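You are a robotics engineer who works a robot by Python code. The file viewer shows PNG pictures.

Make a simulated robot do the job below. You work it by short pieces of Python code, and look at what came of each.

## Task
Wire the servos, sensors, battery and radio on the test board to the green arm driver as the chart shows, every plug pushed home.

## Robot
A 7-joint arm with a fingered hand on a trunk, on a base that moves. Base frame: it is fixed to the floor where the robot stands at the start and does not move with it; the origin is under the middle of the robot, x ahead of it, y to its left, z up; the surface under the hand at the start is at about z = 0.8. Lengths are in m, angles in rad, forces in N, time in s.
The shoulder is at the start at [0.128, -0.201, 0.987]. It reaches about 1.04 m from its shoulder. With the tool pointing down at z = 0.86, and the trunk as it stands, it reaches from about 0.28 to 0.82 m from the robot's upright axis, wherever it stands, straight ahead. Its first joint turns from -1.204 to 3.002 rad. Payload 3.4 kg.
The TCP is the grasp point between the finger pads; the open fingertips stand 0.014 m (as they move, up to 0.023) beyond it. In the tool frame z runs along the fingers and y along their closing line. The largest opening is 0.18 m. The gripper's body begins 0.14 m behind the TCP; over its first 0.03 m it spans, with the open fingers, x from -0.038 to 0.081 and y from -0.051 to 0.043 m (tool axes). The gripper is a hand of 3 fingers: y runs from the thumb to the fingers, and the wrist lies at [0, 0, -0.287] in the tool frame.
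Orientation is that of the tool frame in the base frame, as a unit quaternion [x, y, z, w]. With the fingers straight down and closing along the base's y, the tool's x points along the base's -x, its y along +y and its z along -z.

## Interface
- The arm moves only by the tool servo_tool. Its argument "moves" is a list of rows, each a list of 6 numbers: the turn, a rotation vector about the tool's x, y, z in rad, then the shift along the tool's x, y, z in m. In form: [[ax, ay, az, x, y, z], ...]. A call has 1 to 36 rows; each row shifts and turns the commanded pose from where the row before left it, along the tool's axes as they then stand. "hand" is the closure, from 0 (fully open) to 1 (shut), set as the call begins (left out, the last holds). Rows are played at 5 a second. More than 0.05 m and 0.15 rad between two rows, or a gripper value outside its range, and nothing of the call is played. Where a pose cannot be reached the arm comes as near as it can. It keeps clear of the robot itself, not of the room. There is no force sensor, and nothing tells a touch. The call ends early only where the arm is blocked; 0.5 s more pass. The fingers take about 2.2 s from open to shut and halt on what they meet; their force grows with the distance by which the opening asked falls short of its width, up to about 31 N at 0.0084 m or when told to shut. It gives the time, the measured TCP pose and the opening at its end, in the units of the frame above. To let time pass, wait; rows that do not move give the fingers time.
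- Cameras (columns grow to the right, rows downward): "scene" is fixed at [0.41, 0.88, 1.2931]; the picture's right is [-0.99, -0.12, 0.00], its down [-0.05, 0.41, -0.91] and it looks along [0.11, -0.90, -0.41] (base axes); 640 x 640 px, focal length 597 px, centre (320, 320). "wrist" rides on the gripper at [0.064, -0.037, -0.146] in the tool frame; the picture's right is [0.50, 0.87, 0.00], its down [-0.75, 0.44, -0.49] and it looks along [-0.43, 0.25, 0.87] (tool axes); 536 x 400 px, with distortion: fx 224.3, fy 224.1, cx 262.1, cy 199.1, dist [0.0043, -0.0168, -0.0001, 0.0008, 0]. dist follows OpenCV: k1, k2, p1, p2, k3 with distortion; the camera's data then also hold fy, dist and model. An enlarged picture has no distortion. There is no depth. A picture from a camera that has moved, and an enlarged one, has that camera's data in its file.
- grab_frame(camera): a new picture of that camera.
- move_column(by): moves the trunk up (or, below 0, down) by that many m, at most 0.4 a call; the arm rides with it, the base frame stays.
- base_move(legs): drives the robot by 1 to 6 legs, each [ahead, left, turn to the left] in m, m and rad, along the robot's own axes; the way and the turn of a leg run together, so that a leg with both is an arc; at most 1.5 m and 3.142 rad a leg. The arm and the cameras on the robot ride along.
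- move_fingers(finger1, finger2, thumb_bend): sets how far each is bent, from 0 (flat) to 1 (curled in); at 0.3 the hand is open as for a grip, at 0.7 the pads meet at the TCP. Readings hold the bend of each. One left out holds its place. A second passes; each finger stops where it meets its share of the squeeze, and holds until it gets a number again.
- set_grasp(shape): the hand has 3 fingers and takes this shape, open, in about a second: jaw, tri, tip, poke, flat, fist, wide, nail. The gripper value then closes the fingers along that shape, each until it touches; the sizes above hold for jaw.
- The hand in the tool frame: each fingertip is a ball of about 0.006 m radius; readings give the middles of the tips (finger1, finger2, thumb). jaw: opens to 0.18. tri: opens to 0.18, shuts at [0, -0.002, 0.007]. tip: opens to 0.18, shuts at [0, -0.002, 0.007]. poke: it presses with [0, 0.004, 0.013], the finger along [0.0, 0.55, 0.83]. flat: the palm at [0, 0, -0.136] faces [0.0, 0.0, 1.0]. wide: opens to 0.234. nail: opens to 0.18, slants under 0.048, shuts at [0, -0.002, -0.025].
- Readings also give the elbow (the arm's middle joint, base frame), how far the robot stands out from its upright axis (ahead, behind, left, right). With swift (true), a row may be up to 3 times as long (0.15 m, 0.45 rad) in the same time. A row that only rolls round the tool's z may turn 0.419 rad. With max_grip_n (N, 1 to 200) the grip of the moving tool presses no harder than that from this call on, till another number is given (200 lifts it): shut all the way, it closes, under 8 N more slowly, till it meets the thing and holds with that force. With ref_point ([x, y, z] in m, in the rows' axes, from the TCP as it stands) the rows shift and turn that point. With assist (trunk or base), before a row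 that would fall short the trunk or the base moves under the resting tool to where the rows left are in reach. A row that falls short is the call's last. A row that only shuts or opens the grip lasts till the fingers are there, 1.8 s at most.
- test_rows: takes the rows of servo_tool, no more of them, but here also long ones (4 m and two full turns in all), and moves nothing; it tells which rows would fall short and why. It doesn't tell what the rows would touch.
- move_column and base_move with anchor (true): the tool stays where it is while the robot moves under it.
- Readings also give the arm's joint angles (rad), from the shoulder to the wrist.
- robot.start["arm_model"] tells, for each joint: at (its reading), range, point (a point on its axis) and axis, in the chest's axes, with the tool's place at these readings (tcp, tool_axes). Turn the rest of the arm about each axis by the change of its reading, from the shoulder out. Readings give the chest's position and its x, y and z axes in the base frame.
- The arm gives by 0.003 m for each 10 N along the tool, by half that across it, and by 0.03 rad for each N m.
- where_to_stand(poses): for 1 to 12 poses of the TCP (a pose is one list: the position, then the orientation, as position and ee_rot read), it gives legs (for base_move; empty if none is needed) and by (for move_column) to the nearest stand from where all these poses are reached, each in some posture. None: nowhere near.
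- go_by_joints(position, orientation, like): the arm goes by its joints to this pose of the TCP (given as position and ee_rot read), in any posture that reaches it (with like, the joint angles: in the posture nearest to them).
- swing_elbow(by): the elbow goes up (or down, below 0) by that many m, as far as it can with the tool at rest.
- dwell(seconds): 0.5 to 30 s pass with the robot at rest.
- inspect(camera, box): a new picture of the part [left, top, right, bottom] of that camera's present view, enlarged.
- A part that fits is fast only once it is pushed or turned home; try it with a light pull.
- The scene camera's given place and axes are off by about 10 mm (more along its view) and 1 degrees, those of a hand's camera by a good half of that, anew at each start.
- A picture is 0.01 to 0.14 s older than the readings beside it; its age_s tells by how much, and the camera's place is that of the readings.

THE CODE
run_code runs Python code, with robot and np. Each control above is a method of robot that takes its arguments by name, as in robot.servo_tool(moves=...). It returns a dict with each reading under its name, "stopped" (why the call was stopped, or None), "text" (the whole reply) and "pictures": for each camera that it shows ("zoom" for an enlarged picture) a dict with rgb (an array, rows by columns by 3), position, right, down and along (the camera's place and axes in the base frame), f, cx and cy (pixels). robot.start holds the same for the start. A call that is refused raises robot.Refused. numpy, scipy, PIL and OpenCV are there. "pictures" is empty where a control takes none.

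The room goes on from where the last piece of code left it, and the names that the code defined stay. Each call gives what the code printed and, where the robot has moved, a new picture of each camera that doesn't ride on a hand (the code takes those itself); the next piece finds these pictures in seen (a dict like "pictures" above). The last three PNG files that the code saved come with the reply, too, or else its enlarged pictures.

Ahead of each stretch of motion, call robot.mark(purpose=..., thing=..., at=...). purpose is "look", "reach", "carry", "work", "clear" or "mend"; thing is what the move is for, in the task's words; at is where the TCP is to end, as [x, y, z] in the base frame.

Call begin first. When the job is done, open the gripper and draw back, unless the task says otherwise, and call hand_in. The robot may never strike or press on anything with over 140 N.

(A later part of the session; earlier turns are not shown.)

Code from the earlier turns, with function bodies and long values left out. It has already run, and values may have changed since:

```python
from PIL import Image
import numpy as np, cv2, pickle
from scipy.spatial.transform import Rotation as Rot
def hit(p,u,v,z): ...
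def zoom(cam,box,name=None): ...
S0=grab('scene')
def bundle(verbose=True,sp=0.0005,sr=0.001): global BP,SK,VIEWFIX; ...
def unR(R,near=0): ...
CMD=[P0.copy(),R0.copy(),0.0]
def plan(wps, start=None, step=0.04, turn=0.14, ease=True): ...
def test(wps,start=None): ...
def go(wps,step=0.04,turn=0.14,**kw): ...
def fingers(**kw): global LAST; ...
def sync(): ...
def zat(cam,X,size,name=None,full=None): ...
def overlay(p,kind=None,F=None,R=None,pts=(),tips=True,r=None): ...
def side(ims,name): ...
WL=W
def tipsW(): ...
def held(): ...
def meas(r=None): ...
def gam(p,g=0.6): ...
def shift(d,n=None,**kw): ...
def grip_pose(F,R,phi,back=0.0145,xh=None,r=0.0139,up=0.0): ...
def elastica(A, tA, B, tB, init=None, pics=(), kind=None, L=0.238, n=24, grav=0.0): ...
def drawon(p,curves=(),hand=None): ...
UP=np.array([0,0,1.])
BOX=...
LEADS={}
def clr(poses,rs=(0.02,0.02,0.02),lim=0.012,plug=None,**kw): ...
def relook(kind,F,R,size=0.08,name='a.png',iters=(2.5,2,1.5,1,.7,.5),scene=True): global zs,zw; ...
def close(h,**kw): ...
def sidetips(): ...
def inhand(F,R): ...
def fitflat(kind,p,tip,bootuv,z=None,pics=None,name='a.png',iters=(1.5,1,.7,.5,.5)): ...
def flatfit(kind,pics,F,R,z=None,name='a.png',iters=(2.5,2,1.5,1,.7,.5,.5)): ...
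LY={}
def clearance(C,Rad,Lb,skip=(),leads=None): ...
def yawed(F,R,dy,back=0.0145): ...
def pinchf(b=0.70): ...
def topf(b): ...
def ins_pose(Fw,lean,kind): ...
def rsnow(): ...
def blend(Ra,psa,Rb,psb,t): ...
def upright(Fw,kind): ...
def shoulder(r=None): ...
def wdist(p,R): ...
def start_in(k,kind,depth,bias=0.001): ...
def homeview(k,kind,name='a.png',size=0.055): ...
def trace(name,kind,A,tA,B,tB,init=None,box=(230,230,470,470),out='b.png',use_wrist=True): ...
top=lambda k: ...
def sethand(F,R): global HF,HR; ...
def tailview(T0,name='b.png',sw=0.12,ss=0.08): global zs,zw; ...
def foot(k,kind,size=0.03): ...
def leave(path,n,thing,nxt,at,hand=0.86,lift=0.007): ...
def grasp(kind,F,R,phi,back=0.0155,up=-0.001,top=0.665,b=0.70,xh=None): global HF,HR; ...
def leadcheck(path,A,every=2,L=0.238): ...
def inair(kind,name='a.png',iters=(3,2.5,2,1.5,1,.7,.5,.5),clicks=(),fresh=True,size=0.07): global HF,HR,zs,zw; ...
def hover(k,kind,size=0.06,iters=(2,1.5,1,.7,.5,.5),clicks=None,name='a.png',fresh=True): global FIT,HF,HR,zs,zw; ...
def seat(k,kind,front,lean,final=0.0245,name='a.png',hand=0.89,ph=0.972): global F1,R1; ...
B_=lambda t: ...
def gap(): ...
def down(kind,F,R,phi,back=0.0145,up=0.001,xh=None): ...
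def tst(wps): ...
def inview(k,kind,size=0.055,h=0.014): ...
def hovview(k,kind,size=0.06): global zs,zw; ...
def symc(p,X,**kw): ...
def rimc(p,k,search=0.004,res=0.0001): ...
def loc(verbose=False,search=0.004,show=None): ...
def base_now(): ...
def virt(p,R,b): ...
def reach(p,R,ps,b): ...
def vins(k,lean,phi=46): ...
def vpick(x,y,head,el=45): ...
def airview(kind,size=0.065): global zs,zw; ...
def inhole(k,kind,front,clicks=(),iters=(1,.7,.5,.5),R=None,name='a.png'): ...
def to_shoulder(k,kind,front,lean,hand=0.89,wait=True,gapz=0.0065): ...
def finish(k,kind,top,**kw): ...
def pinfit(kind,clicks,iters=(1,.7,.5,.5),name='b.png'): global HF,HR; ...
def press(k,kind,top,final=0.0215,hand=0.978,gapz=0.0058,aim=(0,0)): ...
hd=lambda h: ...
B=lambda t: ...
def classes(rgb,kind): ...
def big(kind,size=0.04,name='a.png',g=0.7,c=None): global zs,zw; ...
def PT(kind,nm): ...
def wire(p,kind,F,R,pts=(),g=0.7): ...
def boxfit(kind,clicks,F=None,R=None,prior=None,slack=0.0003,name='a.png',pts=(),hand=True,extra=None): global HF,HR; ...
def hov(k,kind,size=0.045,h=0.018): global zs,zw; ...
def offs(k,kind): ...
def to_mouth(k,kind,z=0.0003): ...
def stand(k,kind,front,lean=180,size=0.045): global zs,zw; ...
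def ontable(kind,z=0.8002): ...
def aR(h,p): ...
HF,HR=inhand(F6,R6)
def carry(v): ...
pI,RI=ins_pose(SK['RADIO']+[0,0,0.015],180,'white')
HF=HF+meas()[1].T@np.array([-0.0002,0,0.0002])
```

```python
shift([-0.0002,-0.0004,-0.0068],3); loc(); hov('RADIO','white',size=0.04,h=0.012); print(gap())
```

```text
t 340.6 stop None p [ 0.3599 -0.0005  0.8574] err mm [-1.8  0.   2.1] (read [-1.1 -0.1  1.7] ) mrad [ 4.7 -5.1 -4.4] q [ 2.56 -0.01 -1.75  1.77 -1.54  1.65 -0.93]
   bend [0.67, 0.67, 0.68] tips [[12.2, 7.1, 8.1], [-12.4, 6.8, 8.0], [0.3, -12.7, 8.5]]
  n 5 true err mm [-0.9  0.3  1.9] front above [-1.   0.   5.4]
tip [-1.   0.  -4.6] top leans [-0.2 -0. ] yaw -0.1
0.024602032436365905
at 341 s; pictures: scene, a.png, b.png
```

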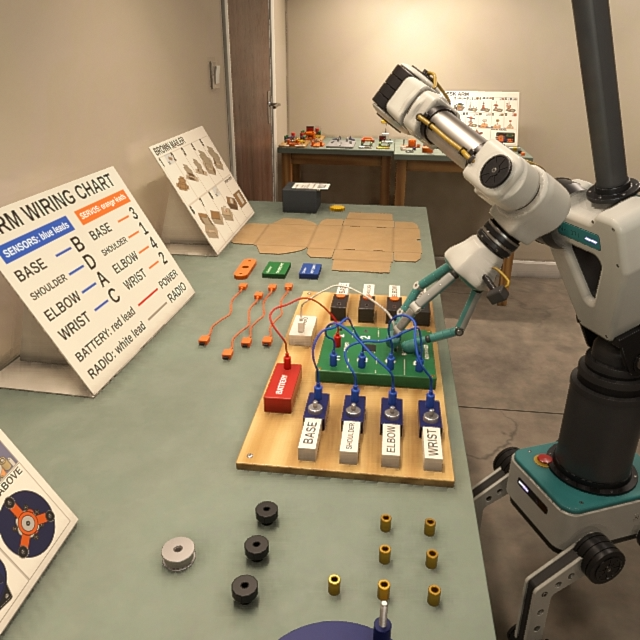

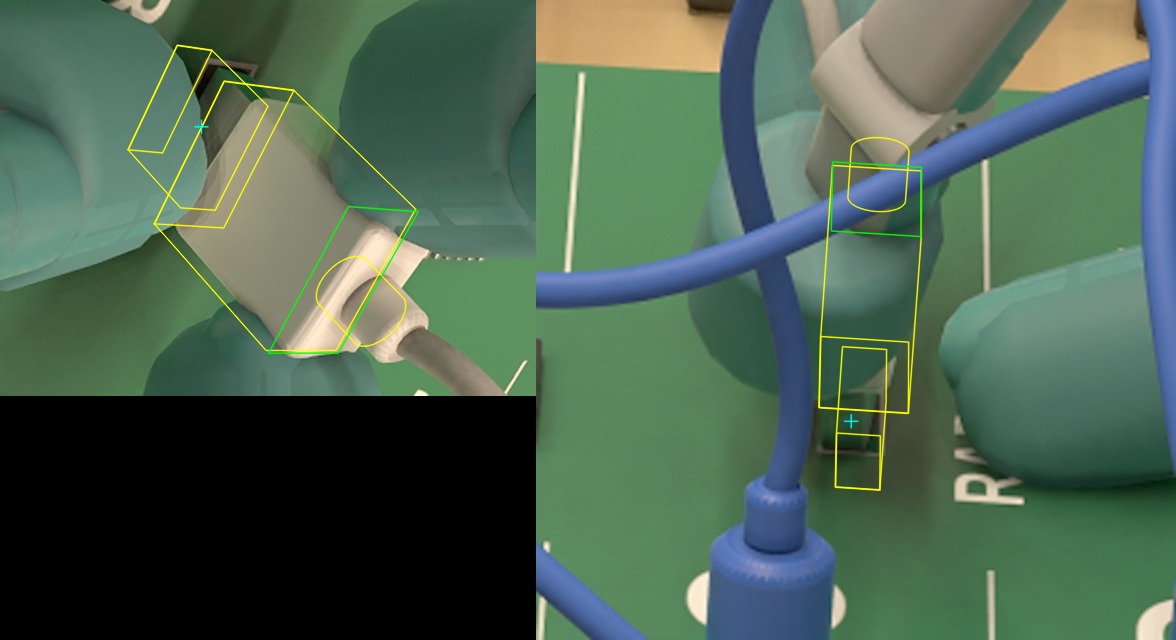

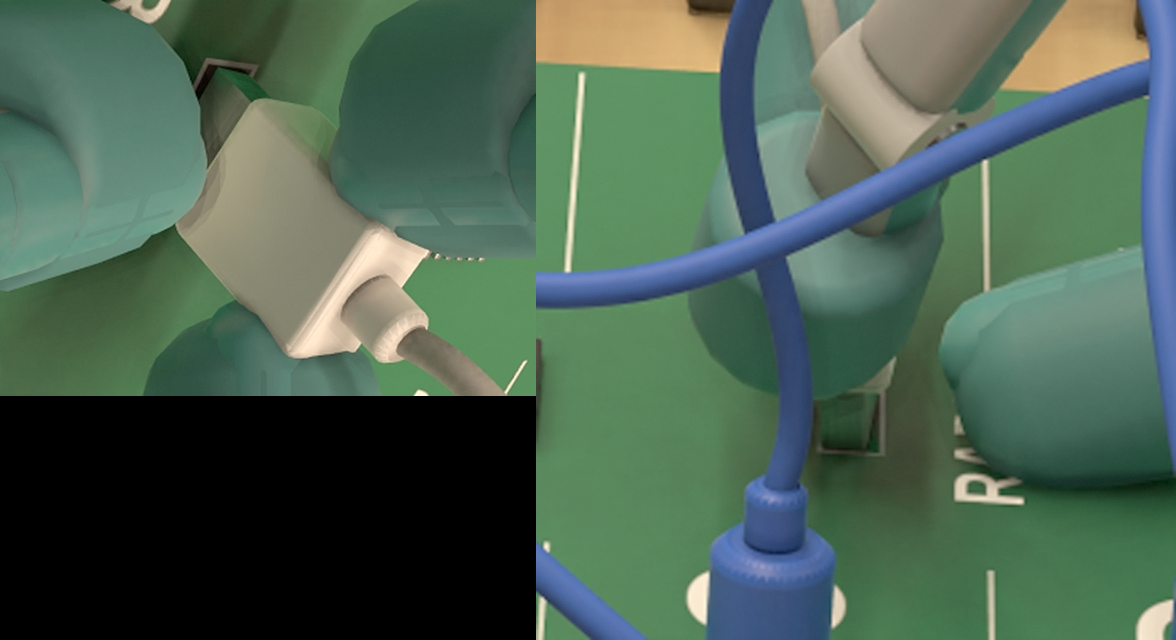

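```python
HF0,HR0=HF.copy(),HR.copy()
Fs=SK['RADIO']+[0,0,0.0072]
F6,R6=boxfit('white',[('w','ft1',(254,99)),('w','ft2',(176,230)),('w','rt1',(379,226)),('w','rt2',(292,357)),('w','rb2',(360,349)),('w','B',(413,343)),('s','ft1',(357,392))],F=Fs,R=held()[1],prior=lambda F,R:((F+R[:,2]*(F[2]-SK['RADIO'][2])/-R[2,2])[:2]-SK['RADIO'][:2])/0.0004,name='c.png')
offs('RADIO','white')
a=zat('scene',SK['RADIO']+[0,0,0.004],0.03); Image.fromarray(cv2.resize(gam(a,0.5)['rgb'][200:440,200:440],(900,900),interpolation=cv2.INTER_CUBIC)).save('b.png')
```

```text
res mm [0.4 0.2 0.2 0.8 0.7 0.8 0.1] off [-0.1 -0.   0.1] F [ 0.37   -0.0002  0.8409] head 152.4 pitch 84.3 x [-0.028 -0.999 -0.044]
phi 42.1 skew -0.1 pinch side/up/back [-0.4  0.1 14.1] x axis [-1.    0.06  0.05]
roll -4.3
tip [-0.4  0.5 -3.5] top leans [ 5.  -2.6] yaw -0.3
at 341 s; pictures: c.png, b.png
```

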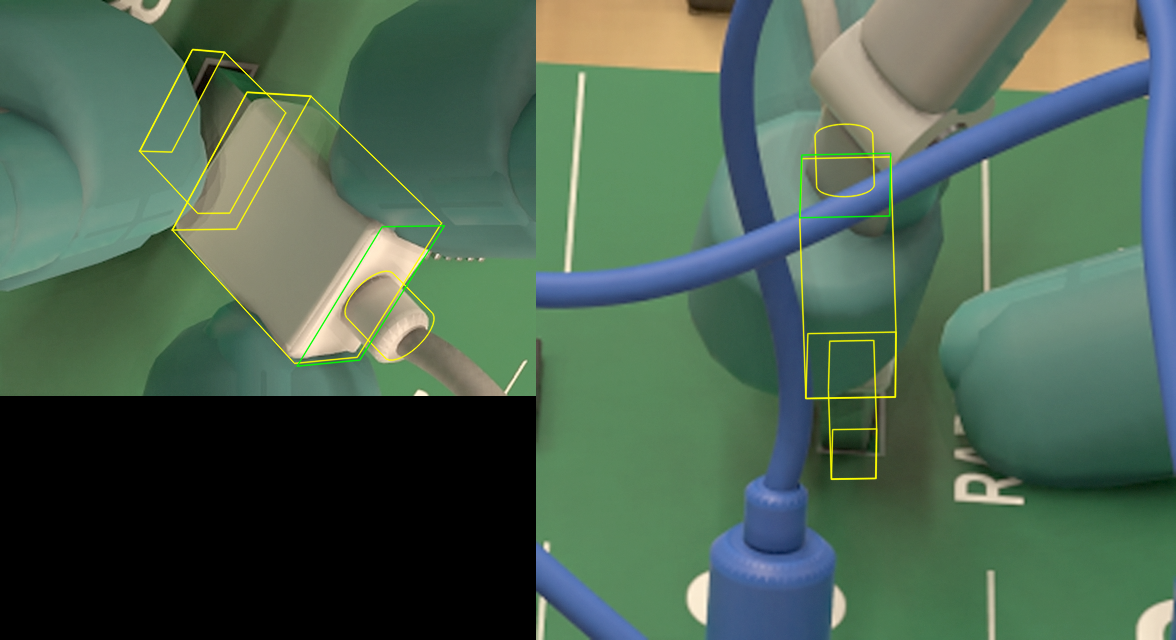

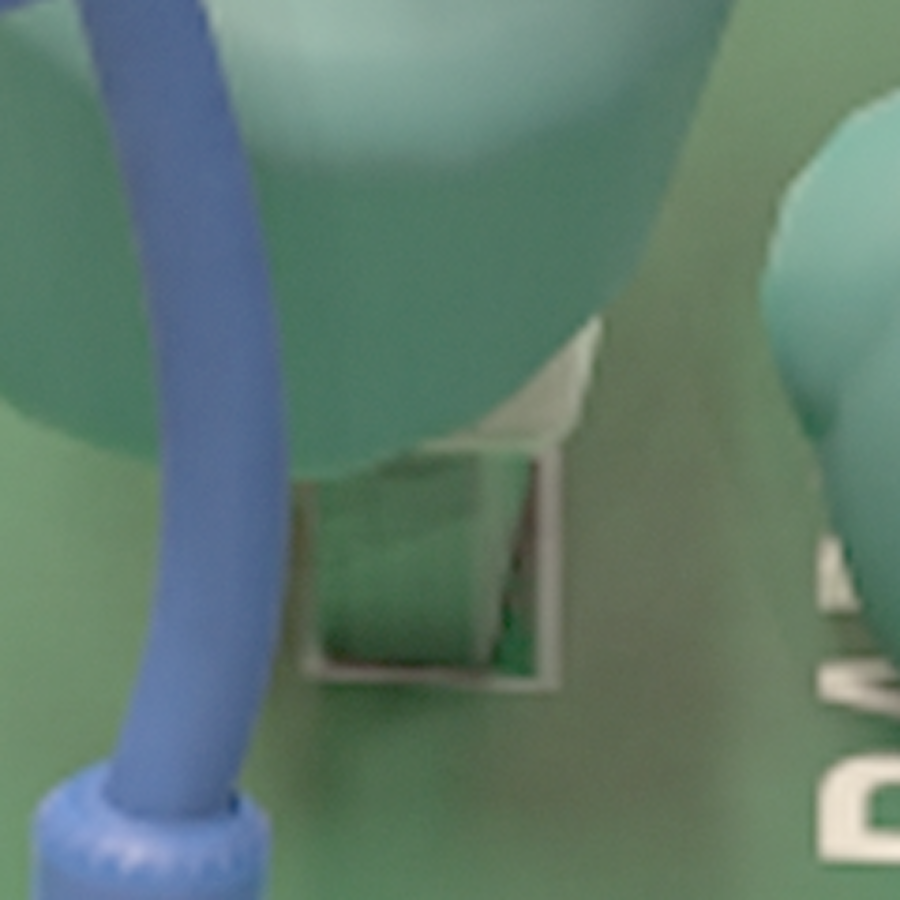

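```python
to_shoulder('RADIO','white',0.0066,180,hand=0.865); loc(); Fs,Rs=stand('RADIO','white',0.0066,180)
```

```text
t 342.6 stop None p [ 0.368  -0.0012  0.8748] err mm [-1.5 -0.9  0.3] (read [-0.4  0.1  1.1] ) mrad [ 6.4 -2.7 -2.6] q [ 2.33  0.22 -1.61  1.49 -1.21  1.64 -1.48]
   bend [0.64, 0.64, 0.65] tips [[16.4, 8.2, 6.5], [-15.4, 9.3, 6.8], [0.4, -19.6, 7.8]]
  n 4 true err mm [-1.   0.2  0.1] front above [-3.4  0.6 21.6]
at 343 s; pictures: scene, a.png, b.png
```

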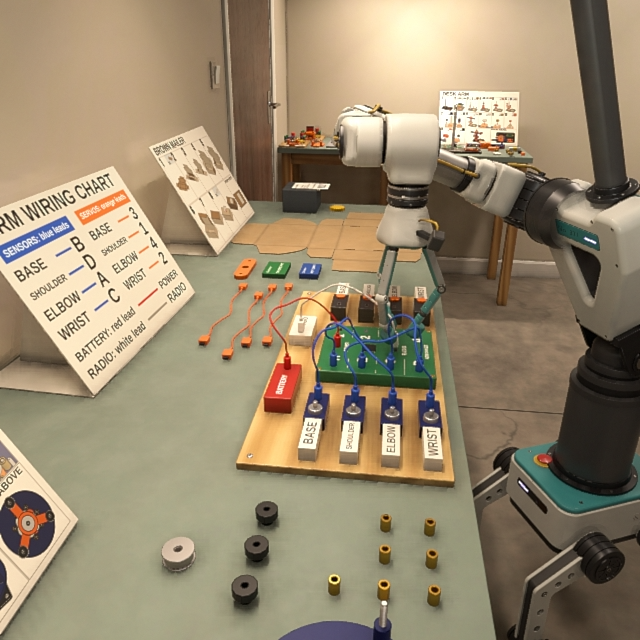

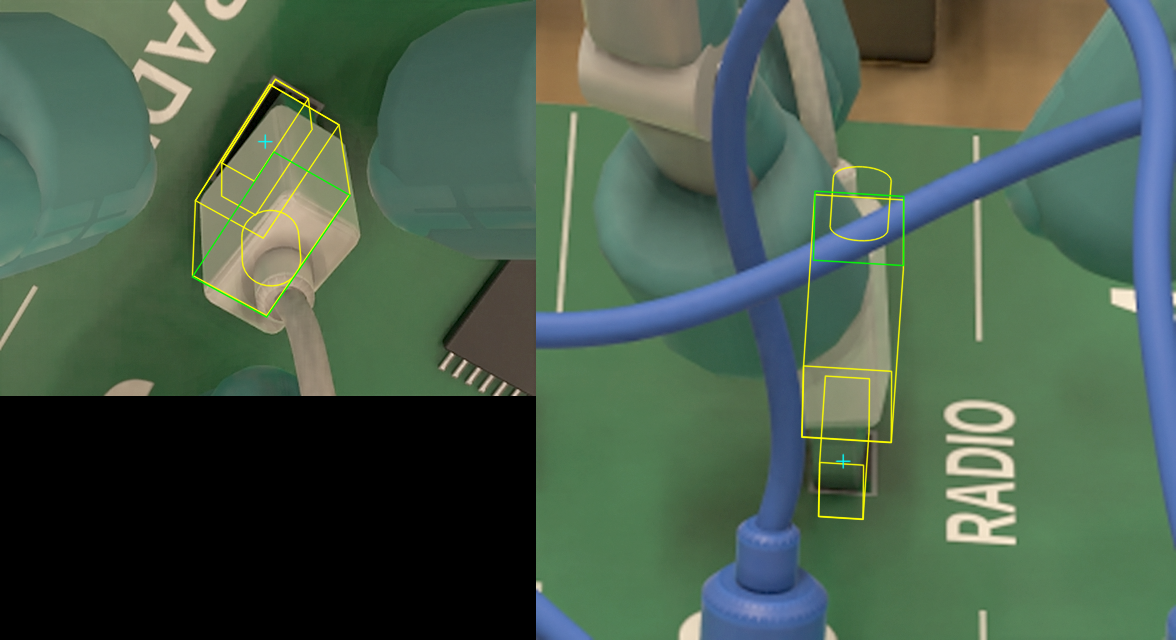

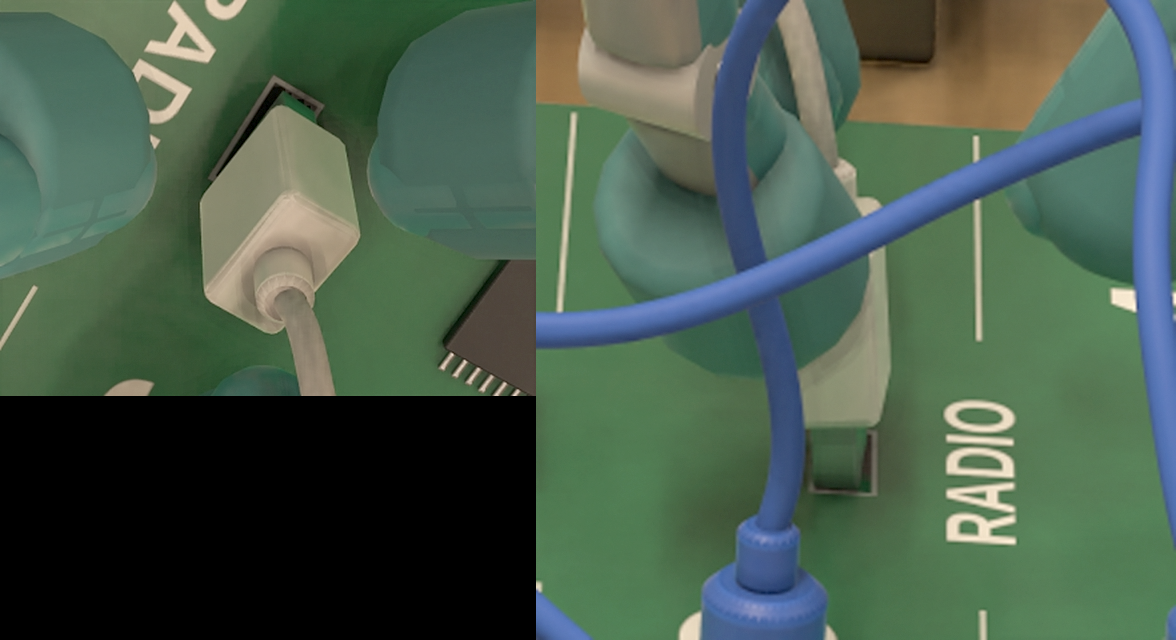

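```python
def inmouth(k,s=0.0005): return lambda F,R:((F+R[:,2]*(F[2]-SK[k][2])/-R[2,2])[:2]-SK[k][:2])/s
F6,R6=boxfit('white',[('w','ft1',(281,104)),('w','ft2',(201,204)),('w','fb1',(343,142)),('w','rt1',(289,196)),('w','rt2',(205,293)),('w','rb1',(360,238)),('w','rb2',(275,334)),('w','B',(287,303)),('s','ft1',(344,425)),('s','ft2',(355,372)),('s','rt2',(341,200))],F=Fs,R=Rs,prior=inmouth('RADIO'),hand=False)
sh=F6-0.02*R6[:,2]; print('front',(F6-SK['RADIO'])*1e3,'shoulder',(sh-SK['RADIO'])*1e3,'tips',(tipsW()-SK['RADIO'])*1e3)
```

```text
res mm [0.1 0.2 0.3 0.5 0.9 0.3 0.5 0.3 0.3 0.3 0.4] off [-0.4  0.  -0.1] F [ 0.3703 -0.0008  0.8408] head 135.0 pitch 80.8 x [-0.099 -0.99  -0.102]
front [ 0.8193 -0.5902  6.383 ] shoulder [ 3.0855 -2.8546 26.1247] tips [[  7.1913  16.6355  33.8362]
 [  8.2735 -15.1615  33.3121]
 [-20.6126   0.6629  32.3186]]
at 343 s; pictures: a.png
```

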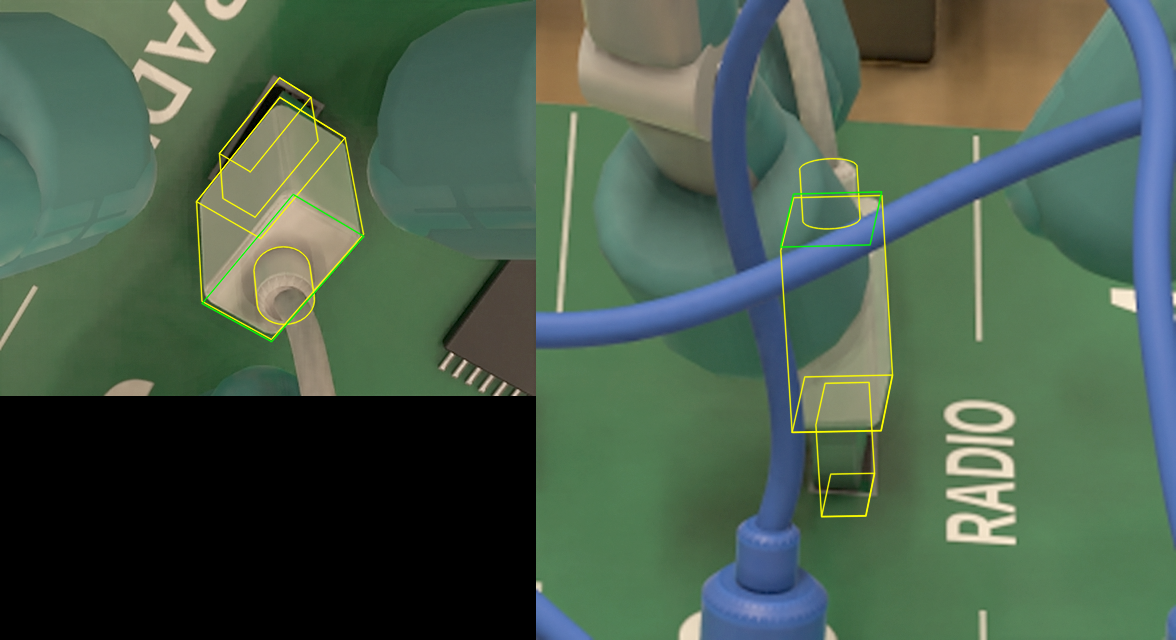

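```python
finish('RADIO','white',top=SK['RADIO']+[0.002,-0.002,0.0266],final=0.0225,hand=0.978,aim=(-0.0003,0),gapz=0.0062)
```

```text
t 344.7 stop None p [ 0.3695 -0.0015  0.8679] err mm [ 0.3 -1.2 10.9] (read [-0.1 -0.7  9.5] ) mrad [ 0.6 -0.4 -4.5] q [ 2.32  0.23 -1.62  1.5  -1.22  1.63 -1.47]
   bend [0.68, 0.7, 0.69] tips [[10.0, 3.9, 7.8], [-6.3, 3.6, 6.1], [-0.6, -8.5, 6.6]]
  n 3 true err mm [-0.4 -0.   9.6] front above [-3.1  0.5 13.5]
tcp over socket [-0.7 -0.  32.1]
at 345 s; pictures: scene, a.png, c.png
```

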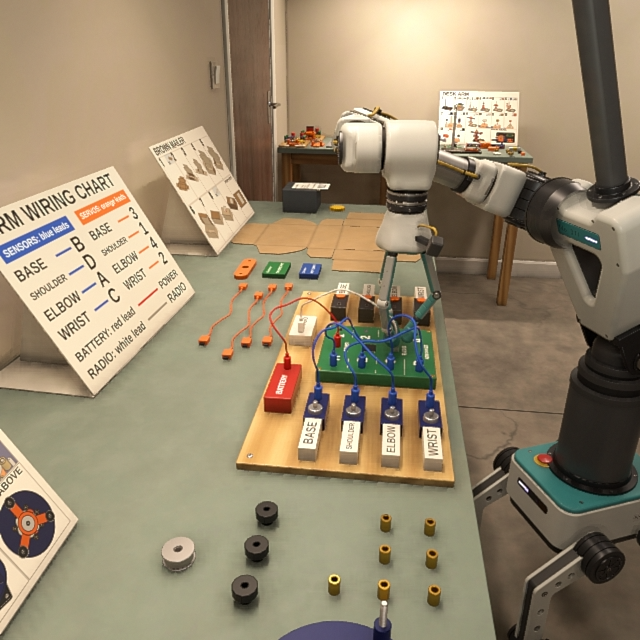

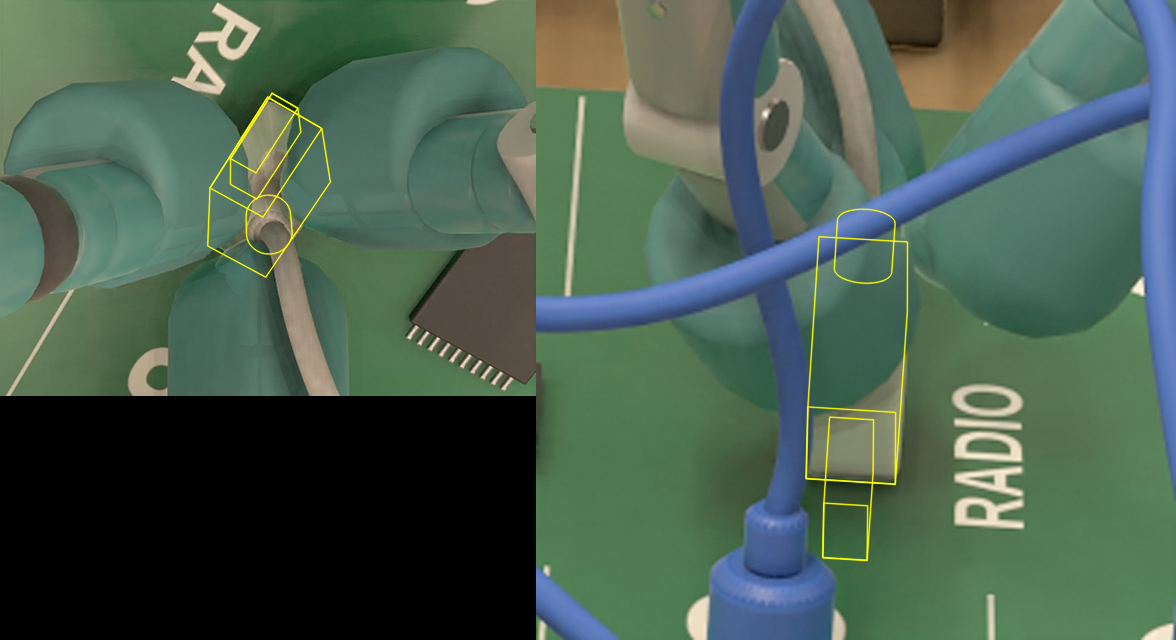

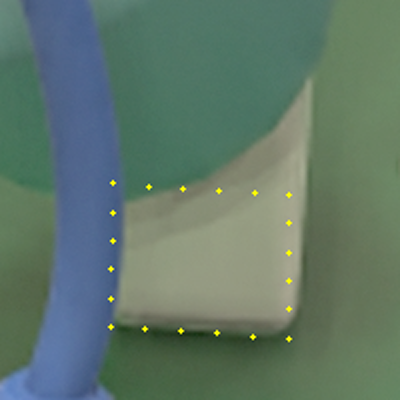

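```python
z=zat('scene',np.array([0.65,-0.035,0.805]),0.17); 
OF={}
for k in ['o1n','o2n','o3n','o4n']:
    zz=zat('scene',LY[k][1],0.06); OF[k]=flatfit('orange',[zz],LY[k][1],LY[k][2],name=None)
im=gam(z,0.8)
for k in OF: im=dict(im,rgb=overlay(im,'orange',*OF[k],tips=False))
z2=zat('scene',np.array([0.64,-0.2,0.805]),0.26)
side([im['rgb'],z2['rgb']],'a.png')
print(BOX)
```

```text
F [ 0.5947 -0.0562  0.8048] head 91.9 off [ 0.  -0.  -0.2] [105]
F [ 0.6307 -0.0475  0.8048] head 92.1 off [ 0.   0.  -0.1] [97]
F [0.6534 0.     0.8048] head 92.9 off [-0.   0.  -0.2] [107]
F [ 0.7076 -0.0469  0.8048] head 90.9 off [ 0.   0.  -0.1] [100]
[('table', (-0.13, 0.8), (-1.5, 1.5), 0.8), ('board', (-0.102, 0.167), (-0.29, 0.29), 0.812), ('driver', (-0.094, 0.094), (-0.077, 0.077), 0.8344), ('chip', (0.003, 0.027), (-0.01, 0.01), 0.838), ('battery', (0.116, 0.152), (0.075, 0.171), 0.8384), ('radiobox', (0.116, 0.152), (-0.108, -0.036), 0.8344), ('servo', (0.0655, 0.0905), (-0.205, -0.145), 0.8424), ('horn', (0.07, 0.086), (-0.198, -0.182), 0.847), ('slabel', (0.068, 0.088), (-0.265, -0.205), 0.843), ('sensor', (0.064, 0.092), (0.145, 0.205), 0.8324), ('knob', (0.068, 0.088), (0.18, 0.2), 0.84), ('shaft', (0.075, 0.081), (0.187, 0.193), 0.848), ('nlabel', (0.068, 0.088), (0.205, 0.274), 0.834), ('servo', (0.013499999999999998, 0.0385), (-0.205, -0.145), 0.8424), ('horn', (0.018, 0.034), (-0.198, -0.182), 0.847), ('slabel', (0.016, 0.036), (-0.265, -0.205), 0.843), ('sensor', (0.011999999999999999, 0.04), (0.145, 0.205), 0.8324), ('knob', (0.016, 0.036), (0.18, 0.2), 0.84), ('shaft', (0.023, 0.028999999999999998), (0.187, 0.193), 0.848), ('nlabel', (0.016, 0.036), (0.205, 0.274), 0.834), ('servo', (-0.0385, -0.013499999999999998), (-0.205, -0.145), 0.8424), ('horn', (-0.034, -0.018),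 (-0.198, -0.182), 0.847), ('slabel', (-0.036, -0.016), (-0.265, -0.205), 0.843), ('sensor', (-0.04, -0.011999999999999999), (0.145, 0.205), 0.8324), ('knob', (-0.036, -0.016), (0.18, 0.2), 0.84), ('shaft', (-0.028999999999999998, -0.023), (0.187, 0.193), 0.848), ('nlabel', (-0.036, -0.016), (0.205, 0.274), 0.834), ('servo', (-0.0905, -0.0655), (-0.205, -0.145), 0.8424), ('horn', (-0.086, -0.07), (-0.198, -0.182), 0.847), ('slabel', (-0.088, -0.068), (-0.265, -0.205), 0.843), ('sensor', (-0.092, -0.064), (0.145, 0.205), 0.8324), ('knob', (-0.088, -0.068), (0.18, 0.2), 0.84), ('shaft', (-0.081, -0.075), (0.187, 0.193), 0.848), ('nlabel', (-0.088, -0.068), (0.205, 0.274), 0.834)]
at 345 s; pictures: a.png
```

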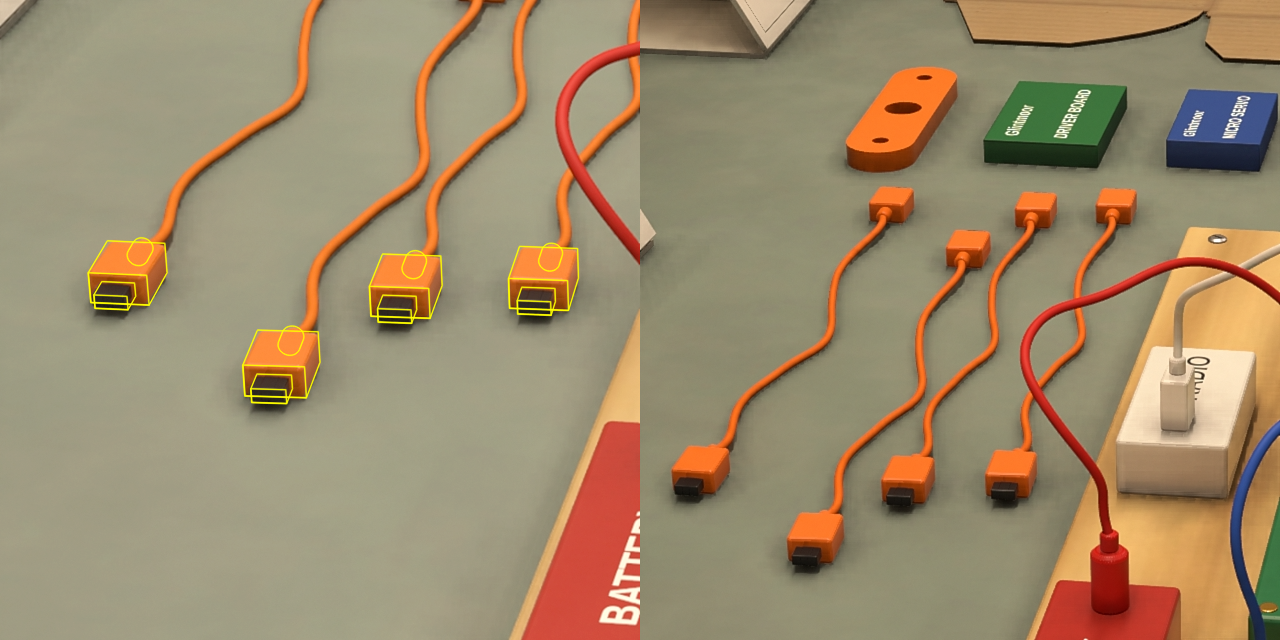

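```python
trace('white','white',top('radio'),UP,top('RADIO'),UP,use_wrist=False,out=None) if False else None
LEADS['white']=elastica(top('radio'),UP,top('RADIO'),UP)
zs_=zoom('scene',[250,230,470,450]); side([drawon(WL,[LEADS['white']]),drawon(zs_,[LEADS['white']])],'b.png'); print(LEADS['white'][::4].round(3))
Fo,Ro=(OF['o1n'][0]+LY['o1n'][1])/2,hd(89.5)
for phi in (44,47,50):
    p_,R_=grip_pose(Fo,Ro,phi,back=0.0148,up=0.0012,r=0.0162); print(phi,p_,clr([(p_,R_)],rs=(0.0205,0.0205,0.0205),skip=('o1n',),lim=0.02))
```

```text
[[ 0.532 -0.054  0.86 ]
 [ 0.518 -0.049  0.896]
 [ 0.488 -0.039  0.919]
 [ 0.451 -0.027  0.927]
 [ 0.414 -0.015  0.919]
 [ 0.384 -0.005  0.896]
 [ 0.37  -0.     0.86 ]]
44 [ 0.5942 -0.0703  0.8167] {'table': (-1.8, 'f0.0', 0), 'board': (-5.5, 'f1.0', 0), 'radiobox': (-4.7, 'f1.1', 0), 'o2n': (6.2, 'f0.0', 0)}
47 [ 0.5942 -0.0698  0.8166] {'table': (-1.7, 'f0.0', 0), 'board': (-4.7, 'f1.0', 0), 'radiobox': (-5.3, 'f1.1', 0), 'o2n': (6.2, 'f0.0', 0)}
50 [ 0.5942 -0.0692  0.8166] {'table': (-1.6, 'f0.0', 0), 'board': (-4.6, 'f1.0', 0), 'radiobox': (-5.5, 'f1.1', 0), 'o2n': (6.2, 'f0.0', 0)}
at 345 s; pictures: b.png
```

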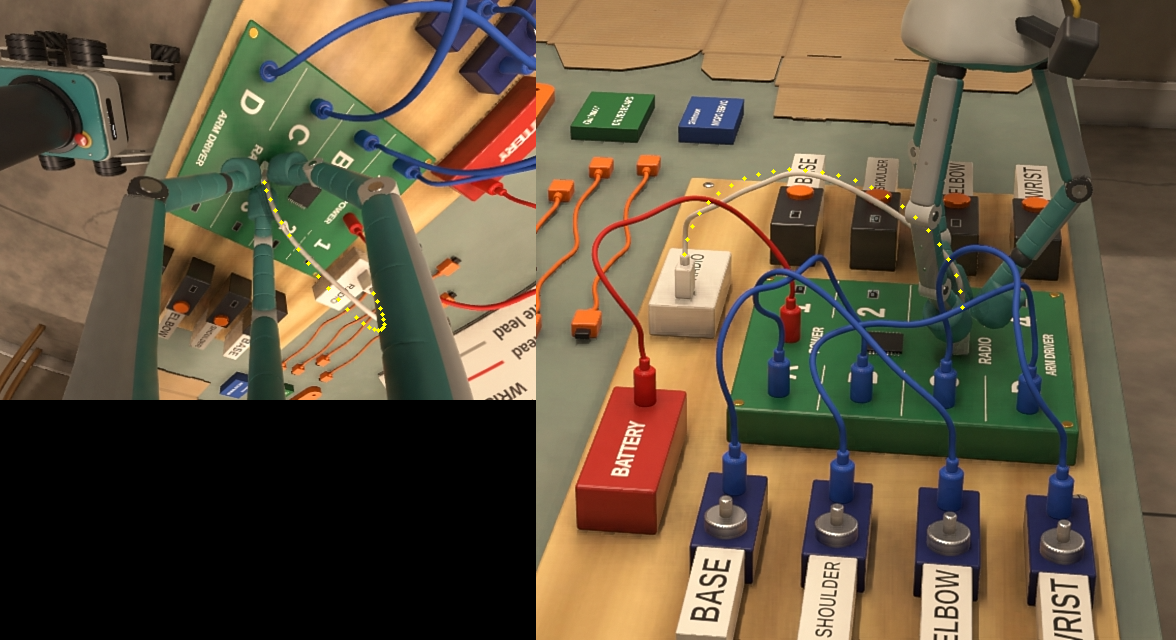

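```python
for dy in (0,8,12,16,20):
  for phi in (44,48):
    Fy,Ry=yawed(Fo,Ro,dy,back=0.014); p_,R_=grip_pose(Fy,Ry,phi,back=0.014,up=0.0016,r=0.0162); print(dy,phi,p_,clr([(p_,R_)],rs=(0.0195,0.0195,0.0195),skip=('o1n',),lim=0.012))
print(BP,[ (round(hit(S0,u,v,0.812)[0],4),round(hit(S0,u,v,0.812)[1],4)) for u,v in ((301.5,292),(237,464))])
# board edge next to o1n
zb=zat('scene',np.array([0.57,-0.09,0.812]),0.12); E=np.array([[0.167,y,0.812] for y in np.linspace(-0.15,-0.03,13)]); Q=Rot.from_rotvec([0,0,BP[2]]).as_matrix(); Ew=E@Q.T+[BP[0],BP[1],0]
Image.fromarray(drawon(zb,[Ew])).save('a.png'); print(Ew[[0,-1]])
```

```text
0 44 [ 0.5942 -0.0695  0.8171] {'table': (-1.0, 'f0.0', 0), 'board': (-4.8, 'f1.0', 0), 'radiobox': (-4.6, 'f1.1', 0), 'o2n': (6.2, 'f0.0', 0)}
0 48 [ 0.5942 -0.0688  0.817 ] {'table': (-0.9, 'f0.0', 0), 'board': (-3.8, 'f1.0', 0), 'radiobox': (-4.7, 'f1.1', 0), 'o2n': (6.2, 'f0.0', 0)}
8 44 [ 0.5941 -0.0695  0.8171] {'table': (-1.0, 'f0.0', 0), 'board': (-3.5, 'f1.0', 0), 'radiobox': (3.2, 'f1.1', 0), 'o2n': (4.0, 'f0.0', 0)}
8 48 [ 0.594  -0.0688  0.817 ] {'table': (-0.9, 'f0.0', 0), 'board': (-2.6, 'f1.0', 0), 'radiobox': (2.7, 'f1.1', 0), 'o2n': (4.1, 'f0.0', 0)}
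12 44 [ 0.5941 -0.0695  0.8171] {'table': (-1.0, 'f0.0', 0), 'board': (-3.0, 'f1.1', 0), 'radiobox': (6.2, 'f1.1', 0), 'o2n': (2.7, 'f0.0', 0)}
12 48 [ 0.5939 -0.0688  0.817 ] {'table': (-0.9, 'f0.0', 0), 'board': (-1.2, 'f1.0', 0), 'radiobox': (6.0, 'f1.1', 0), 'o2n': (2.8, 'f0.0', 0)}
16 44 [ 0.5941 -0.0695  0.8171] {'table': (-1.0, 'f0.0', 0), 'board': (-2.4, 'f1.1', 0), 'radiobox': (9.0, 'f1.1', 0), 'o2n': (1.3, 'f0.0', 0)}
16 48 [ 0.5939 -0.0688  0.817 ] {'table': (-0.9, 'f0.0', 0), 'board': (-0.5, 'f1.1', 0), 'radiobox': (8.7, 'f1.1', 0), 'o2n': (1.4, 'f0.0', 0)}
20 44 [ 0.594  -0.0695  0.8171] {'table': (-1.0, 'f0.0', 0), 'board': (-0.8, 'f1.1', 0), 'radiobox': (11.9, 'f1.1', 0), 'o2n': (-0.1, 'f0.0', 0)}
20 48 [ 0.5938 -0.0688  0.817 ] {'table': (-0.9, 'f0.0', 0), 'board': (0.7, 'f1.1', 0), 'radiobox': (11.6, 'f1.1', 0), 'o2n': (0.1, 'f0.0', 0)}
[ 0.3995 -0.001  -0.0239  0.044   0.064   0.8344  0.066  -0.03    0.     -0.      0.052  -0.16    0.8424 -0.      0.16    0.8324  0.134   0.09    0.8384
  0.134  -0.05    0.8344] [(np.float64(0.5615), np.float64(-0.2879)), (np.float64(0.5697), np.float64(0.2877))]
[[ 0.5629 -0.1549  0.812 ]
 [ 0.5657 -0.0349  0.812 ]]
at 345 s; pictures: a.png
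```

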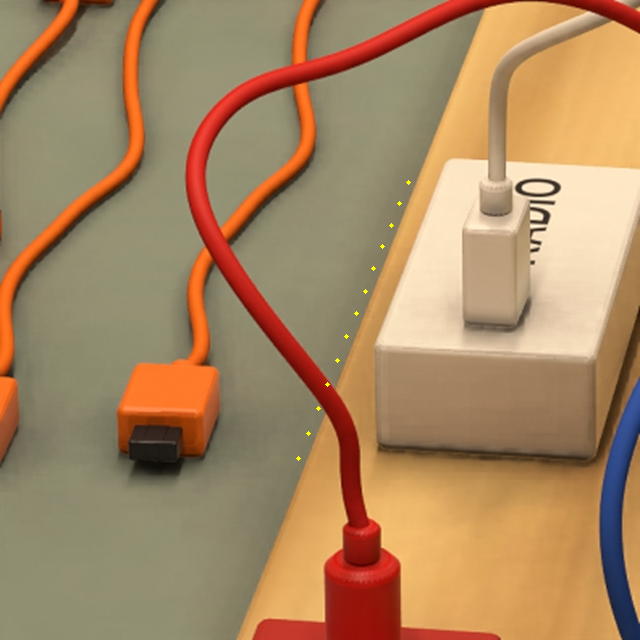

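```python
BOX[1]=('board',(-0.102,0.165),(-0.29,0.29),0.812)
Fy,Ry=yawed(Fo,Ro,12,back=0.0143); pG,RG=grip_pose(Fy,Ry,48,back=0.0143,up=0.0016,r=0.0162); psG=np.degrees(unR(RG,np.pi)[1])
c=meas()[0]; Rv=CMD[1].copy(); ps0=CMD[2]
Rm,pm=blend(Rv,ps0,RG,np.radians(psG),0.4); Rn,pn=blend(Rv,ps0,RG,np.radians(psG),0.9)
wps=[(c+[0,0,0.03],Rv,np.degrees(ps0)),(c+[0.003,-0.003,0.08],Rv,np.degrees(ps0)),(np.array([0.46,-0.06,0.985]),Rm,pm),(np.array([0.585,-0.085,0.925]),Rn,pn),(pG+[0.001,-0.002,0.022],RG,psG)]
st=(c+[0,0,0.005],Rv,ps0); path=plan(wps,start=st,step=0.033)
print(psG,len(path),test(wps+[(pG,RG,psG)]),clr(path[3:],rs=(0.0195,)*3,skip=('RADIO',)),clr(path[:3],rs=(0.0195,)*3,skip=('RADIO',)))
```

```text
191.5 17 (6, 'every row is in reach') {'radiobox': (8.7, 'f1.1', 13)} {'lead white': (7.3, 'f1.0', 0)}
at 345 s; pictures: scene
```

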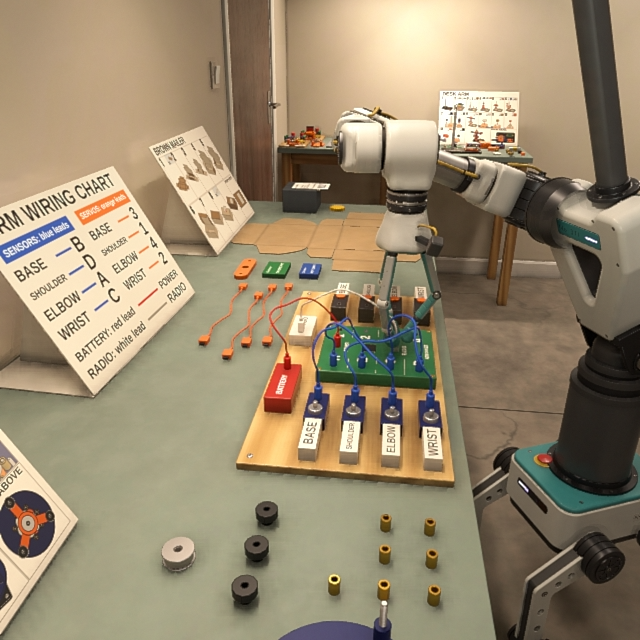

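```python
tgt=SK['sBASE']
leave(path,3,'white lead (RADIO end)','orange lead for the BASE servo',pG,hand=0.855,lift=0.015)
F1,R1=relook('orange',Fo,Ro,size=0.07); Image.fromarray(foot('RADIO','white')).save('b.png')
```

```text
t 349.5 stop None p [ 0.5951 -0.075   0.8396] err mm [ 0.2 -3.9  0.6] (read [ 0.2 -2.9  0.2] ) mrad [-5.4  2.3 -4.1] q [ 2.01  0.81 -1.57  1.39 -0.99  1.13 -0.91]
   bend [0.64, 0.64, 0.64] tips [[17.5, 9.8, 6.7], [-16.8, 10.3, 7.5], [-0.3, -18.8, 7.7]]
  n 7 true err mm [-0.1 -2.2  0.7] front above [118.7 103.5 -15. ]
F [ 0.5948 -0.0551  0.8049] moved [0.5 1.  0.1] head 91.2 pitch down -0.8 x [-0.9993 -0.0209 -0.0317] off [-0.2 -0.3  0.2] [72, 106]
at 350 s; pictures: scene, a.png, b.png
```

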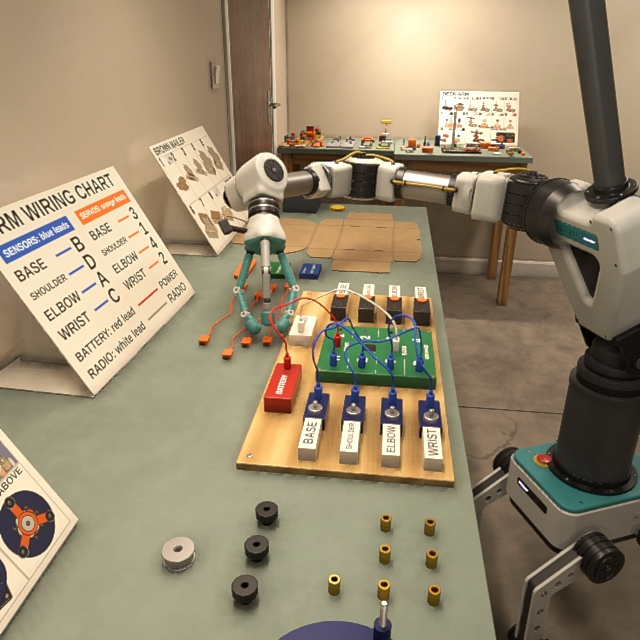

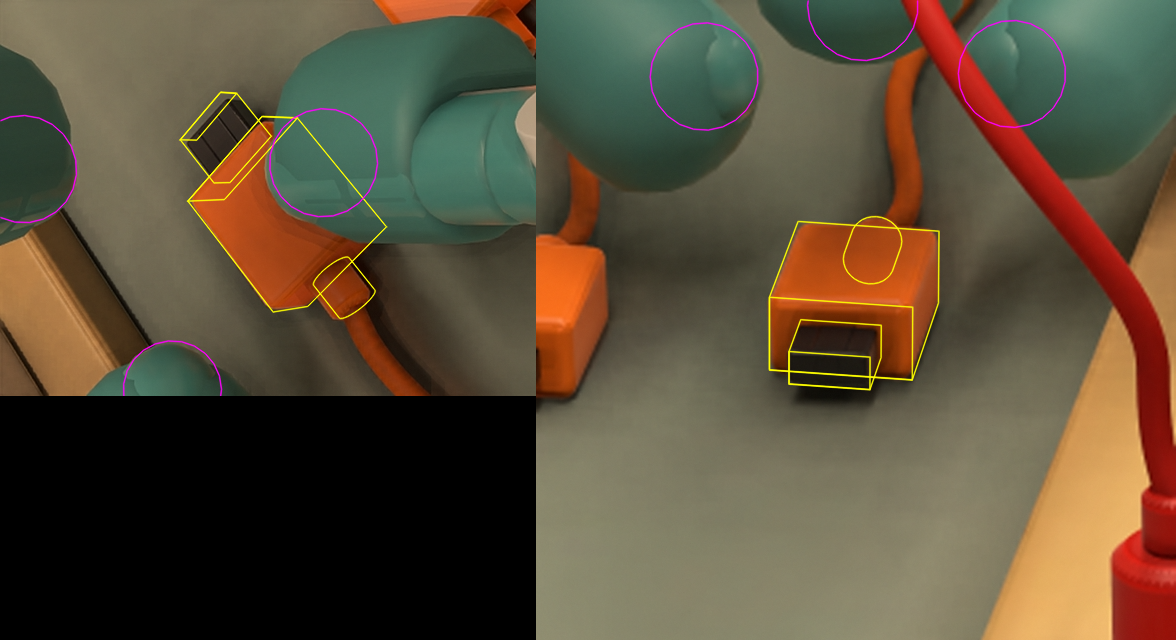

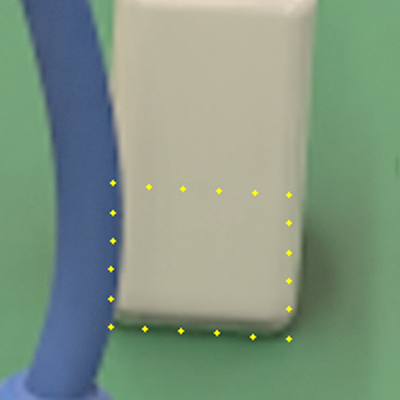

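```python
def down2(F,R,phi,dy=0,back=0.0148,up=0.0015,kind='orange',roll=0):
    Fy,Ry=yawed(F,R,dy,back=back); xh=None
    if roll: x=np.cross(Ry[:,2],[0,0,1.]); xh=Rot.from_rotvec(Ry[:,2]*np.radians(roll)).apply(x)
    pG,RG_=grip_pose(Fy,Ry,phi,back=back,up=up,r=0.0162,xh=xh); sync(); far=np.linalg.norm((pG-CMD[0])[:2])>0.002
    go(([(pG+[0,0,0.012],RG_)] if far else [])+[(pG,RG_)],step=0.008); loc()
    F3,R3=relook(kind,F,R,size=0.06,iters=(1.5,1,.7,.5)); print('to go mm',np.round((pG+F3-F-meas()[0])*1e3,1),'tips z',np.round(tipsW()[:,2],4),'tips in plug frame',np.round((tipsW()-F3)@R3*1e3,1).tolist()); return F3,R3
F1[2]=0.8048; R1=hd(91.2)
F2,R2=down2(F1,R1,48,dy=10.5,back=0.0143,up=0.0016)
```

```text
t 350.8 stop None p [ 0.5947 -0.0681  0.8178] err mm [-0.2 -0.1  0.8] (read [0.2 1.  1.9] ) mrad [-6.4  4.   3.3] q [ 1.98  0.8  -1.57  1.38 -0.99  1.11 -0.93]
   bend [0.64, 0.65, 0.64] tips [[16.2, 8.9, 6.8], [-16.0, 8.7, 6.4], [-0.3, -18.8, 7.7]]
  n 4 true err mm [-0.4  1.1  1.2] front above [118.1 109.8 -36.4]
F [ 0.594  -0.055   0.8032] moved [-0.8  0.1 -1.6] head 92.7 pitch down 5.6 x [-0.9961 -0.0395  0.0791] off [ 0.4 -0.4  0.8] [117, 74]
to go mm [-0.5 -1.  -2.8] tips z [0.8072 0.8077 0.825 ] tips in plug frame [[-15.9, 4.1, -11.9], [15.7, 1.6, -17.1], [5.1, 22.1, 4.7]]
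at 351 s; pictures: scene, a.png
```

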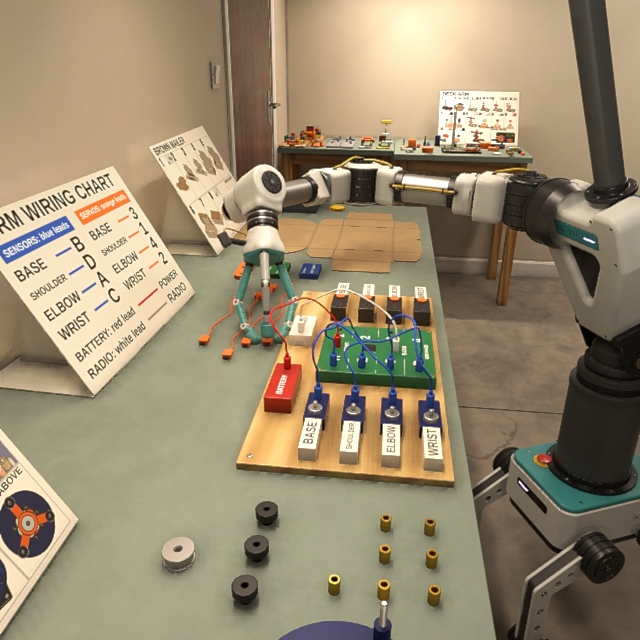

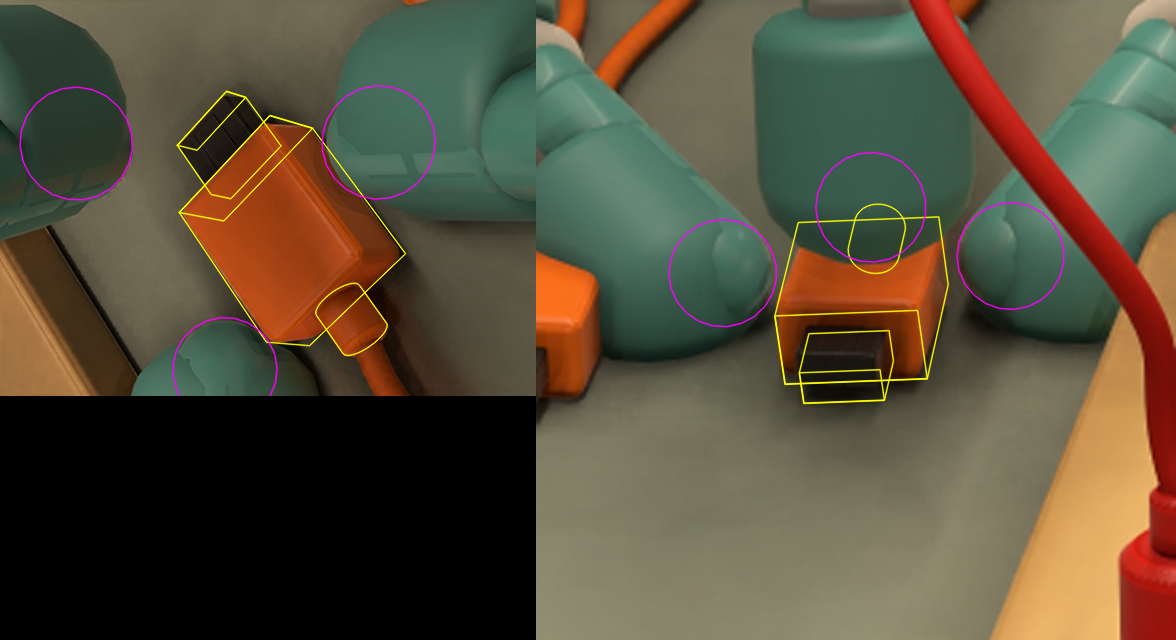

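```python
fingers(finger1=.688,finger2=.688,thumb_bend=.67); loc(); print(gap())
HF,HR=inhand(F1+0.002*R1[:,2],R1); big('orange',name='b.png'); print(np.round(tipsW(),4))
```

```text
t 352.0 stop None p [ 0.5944 -0.0678  0.8178] err mm [-0.5  0.3  0.8] (read [ 0.7 -0.2  0.8] ) mrad [-3.9  3.9  3. ] q [ 1.97  0.8  -1.57  1.38 -1.    1.11 -0.93]
   bend [0.66, 0.67, 0.67] tips [[13.3, 5.1, 8.8], [-12.2, 5.0, 9.3], [0.7, -12.8, 6.9]]
  n 3 true err mm [-0.2  1.1  0.2] front above [118.4 109.8 -37.5]
0.025505097529709628
phi 48.2 skew 10.6 pinch side/up/back [-0.7  2.2 11.5] x axis [-0.98 -0.14  0.12]
[[ 0.6073 -0.0622  0.8072]
 [ 0.5822 -0.067   0.8069]
 [ 0.5925 -0.0529  0.8206]]
at 352 s; pictures: scene, b.png
```

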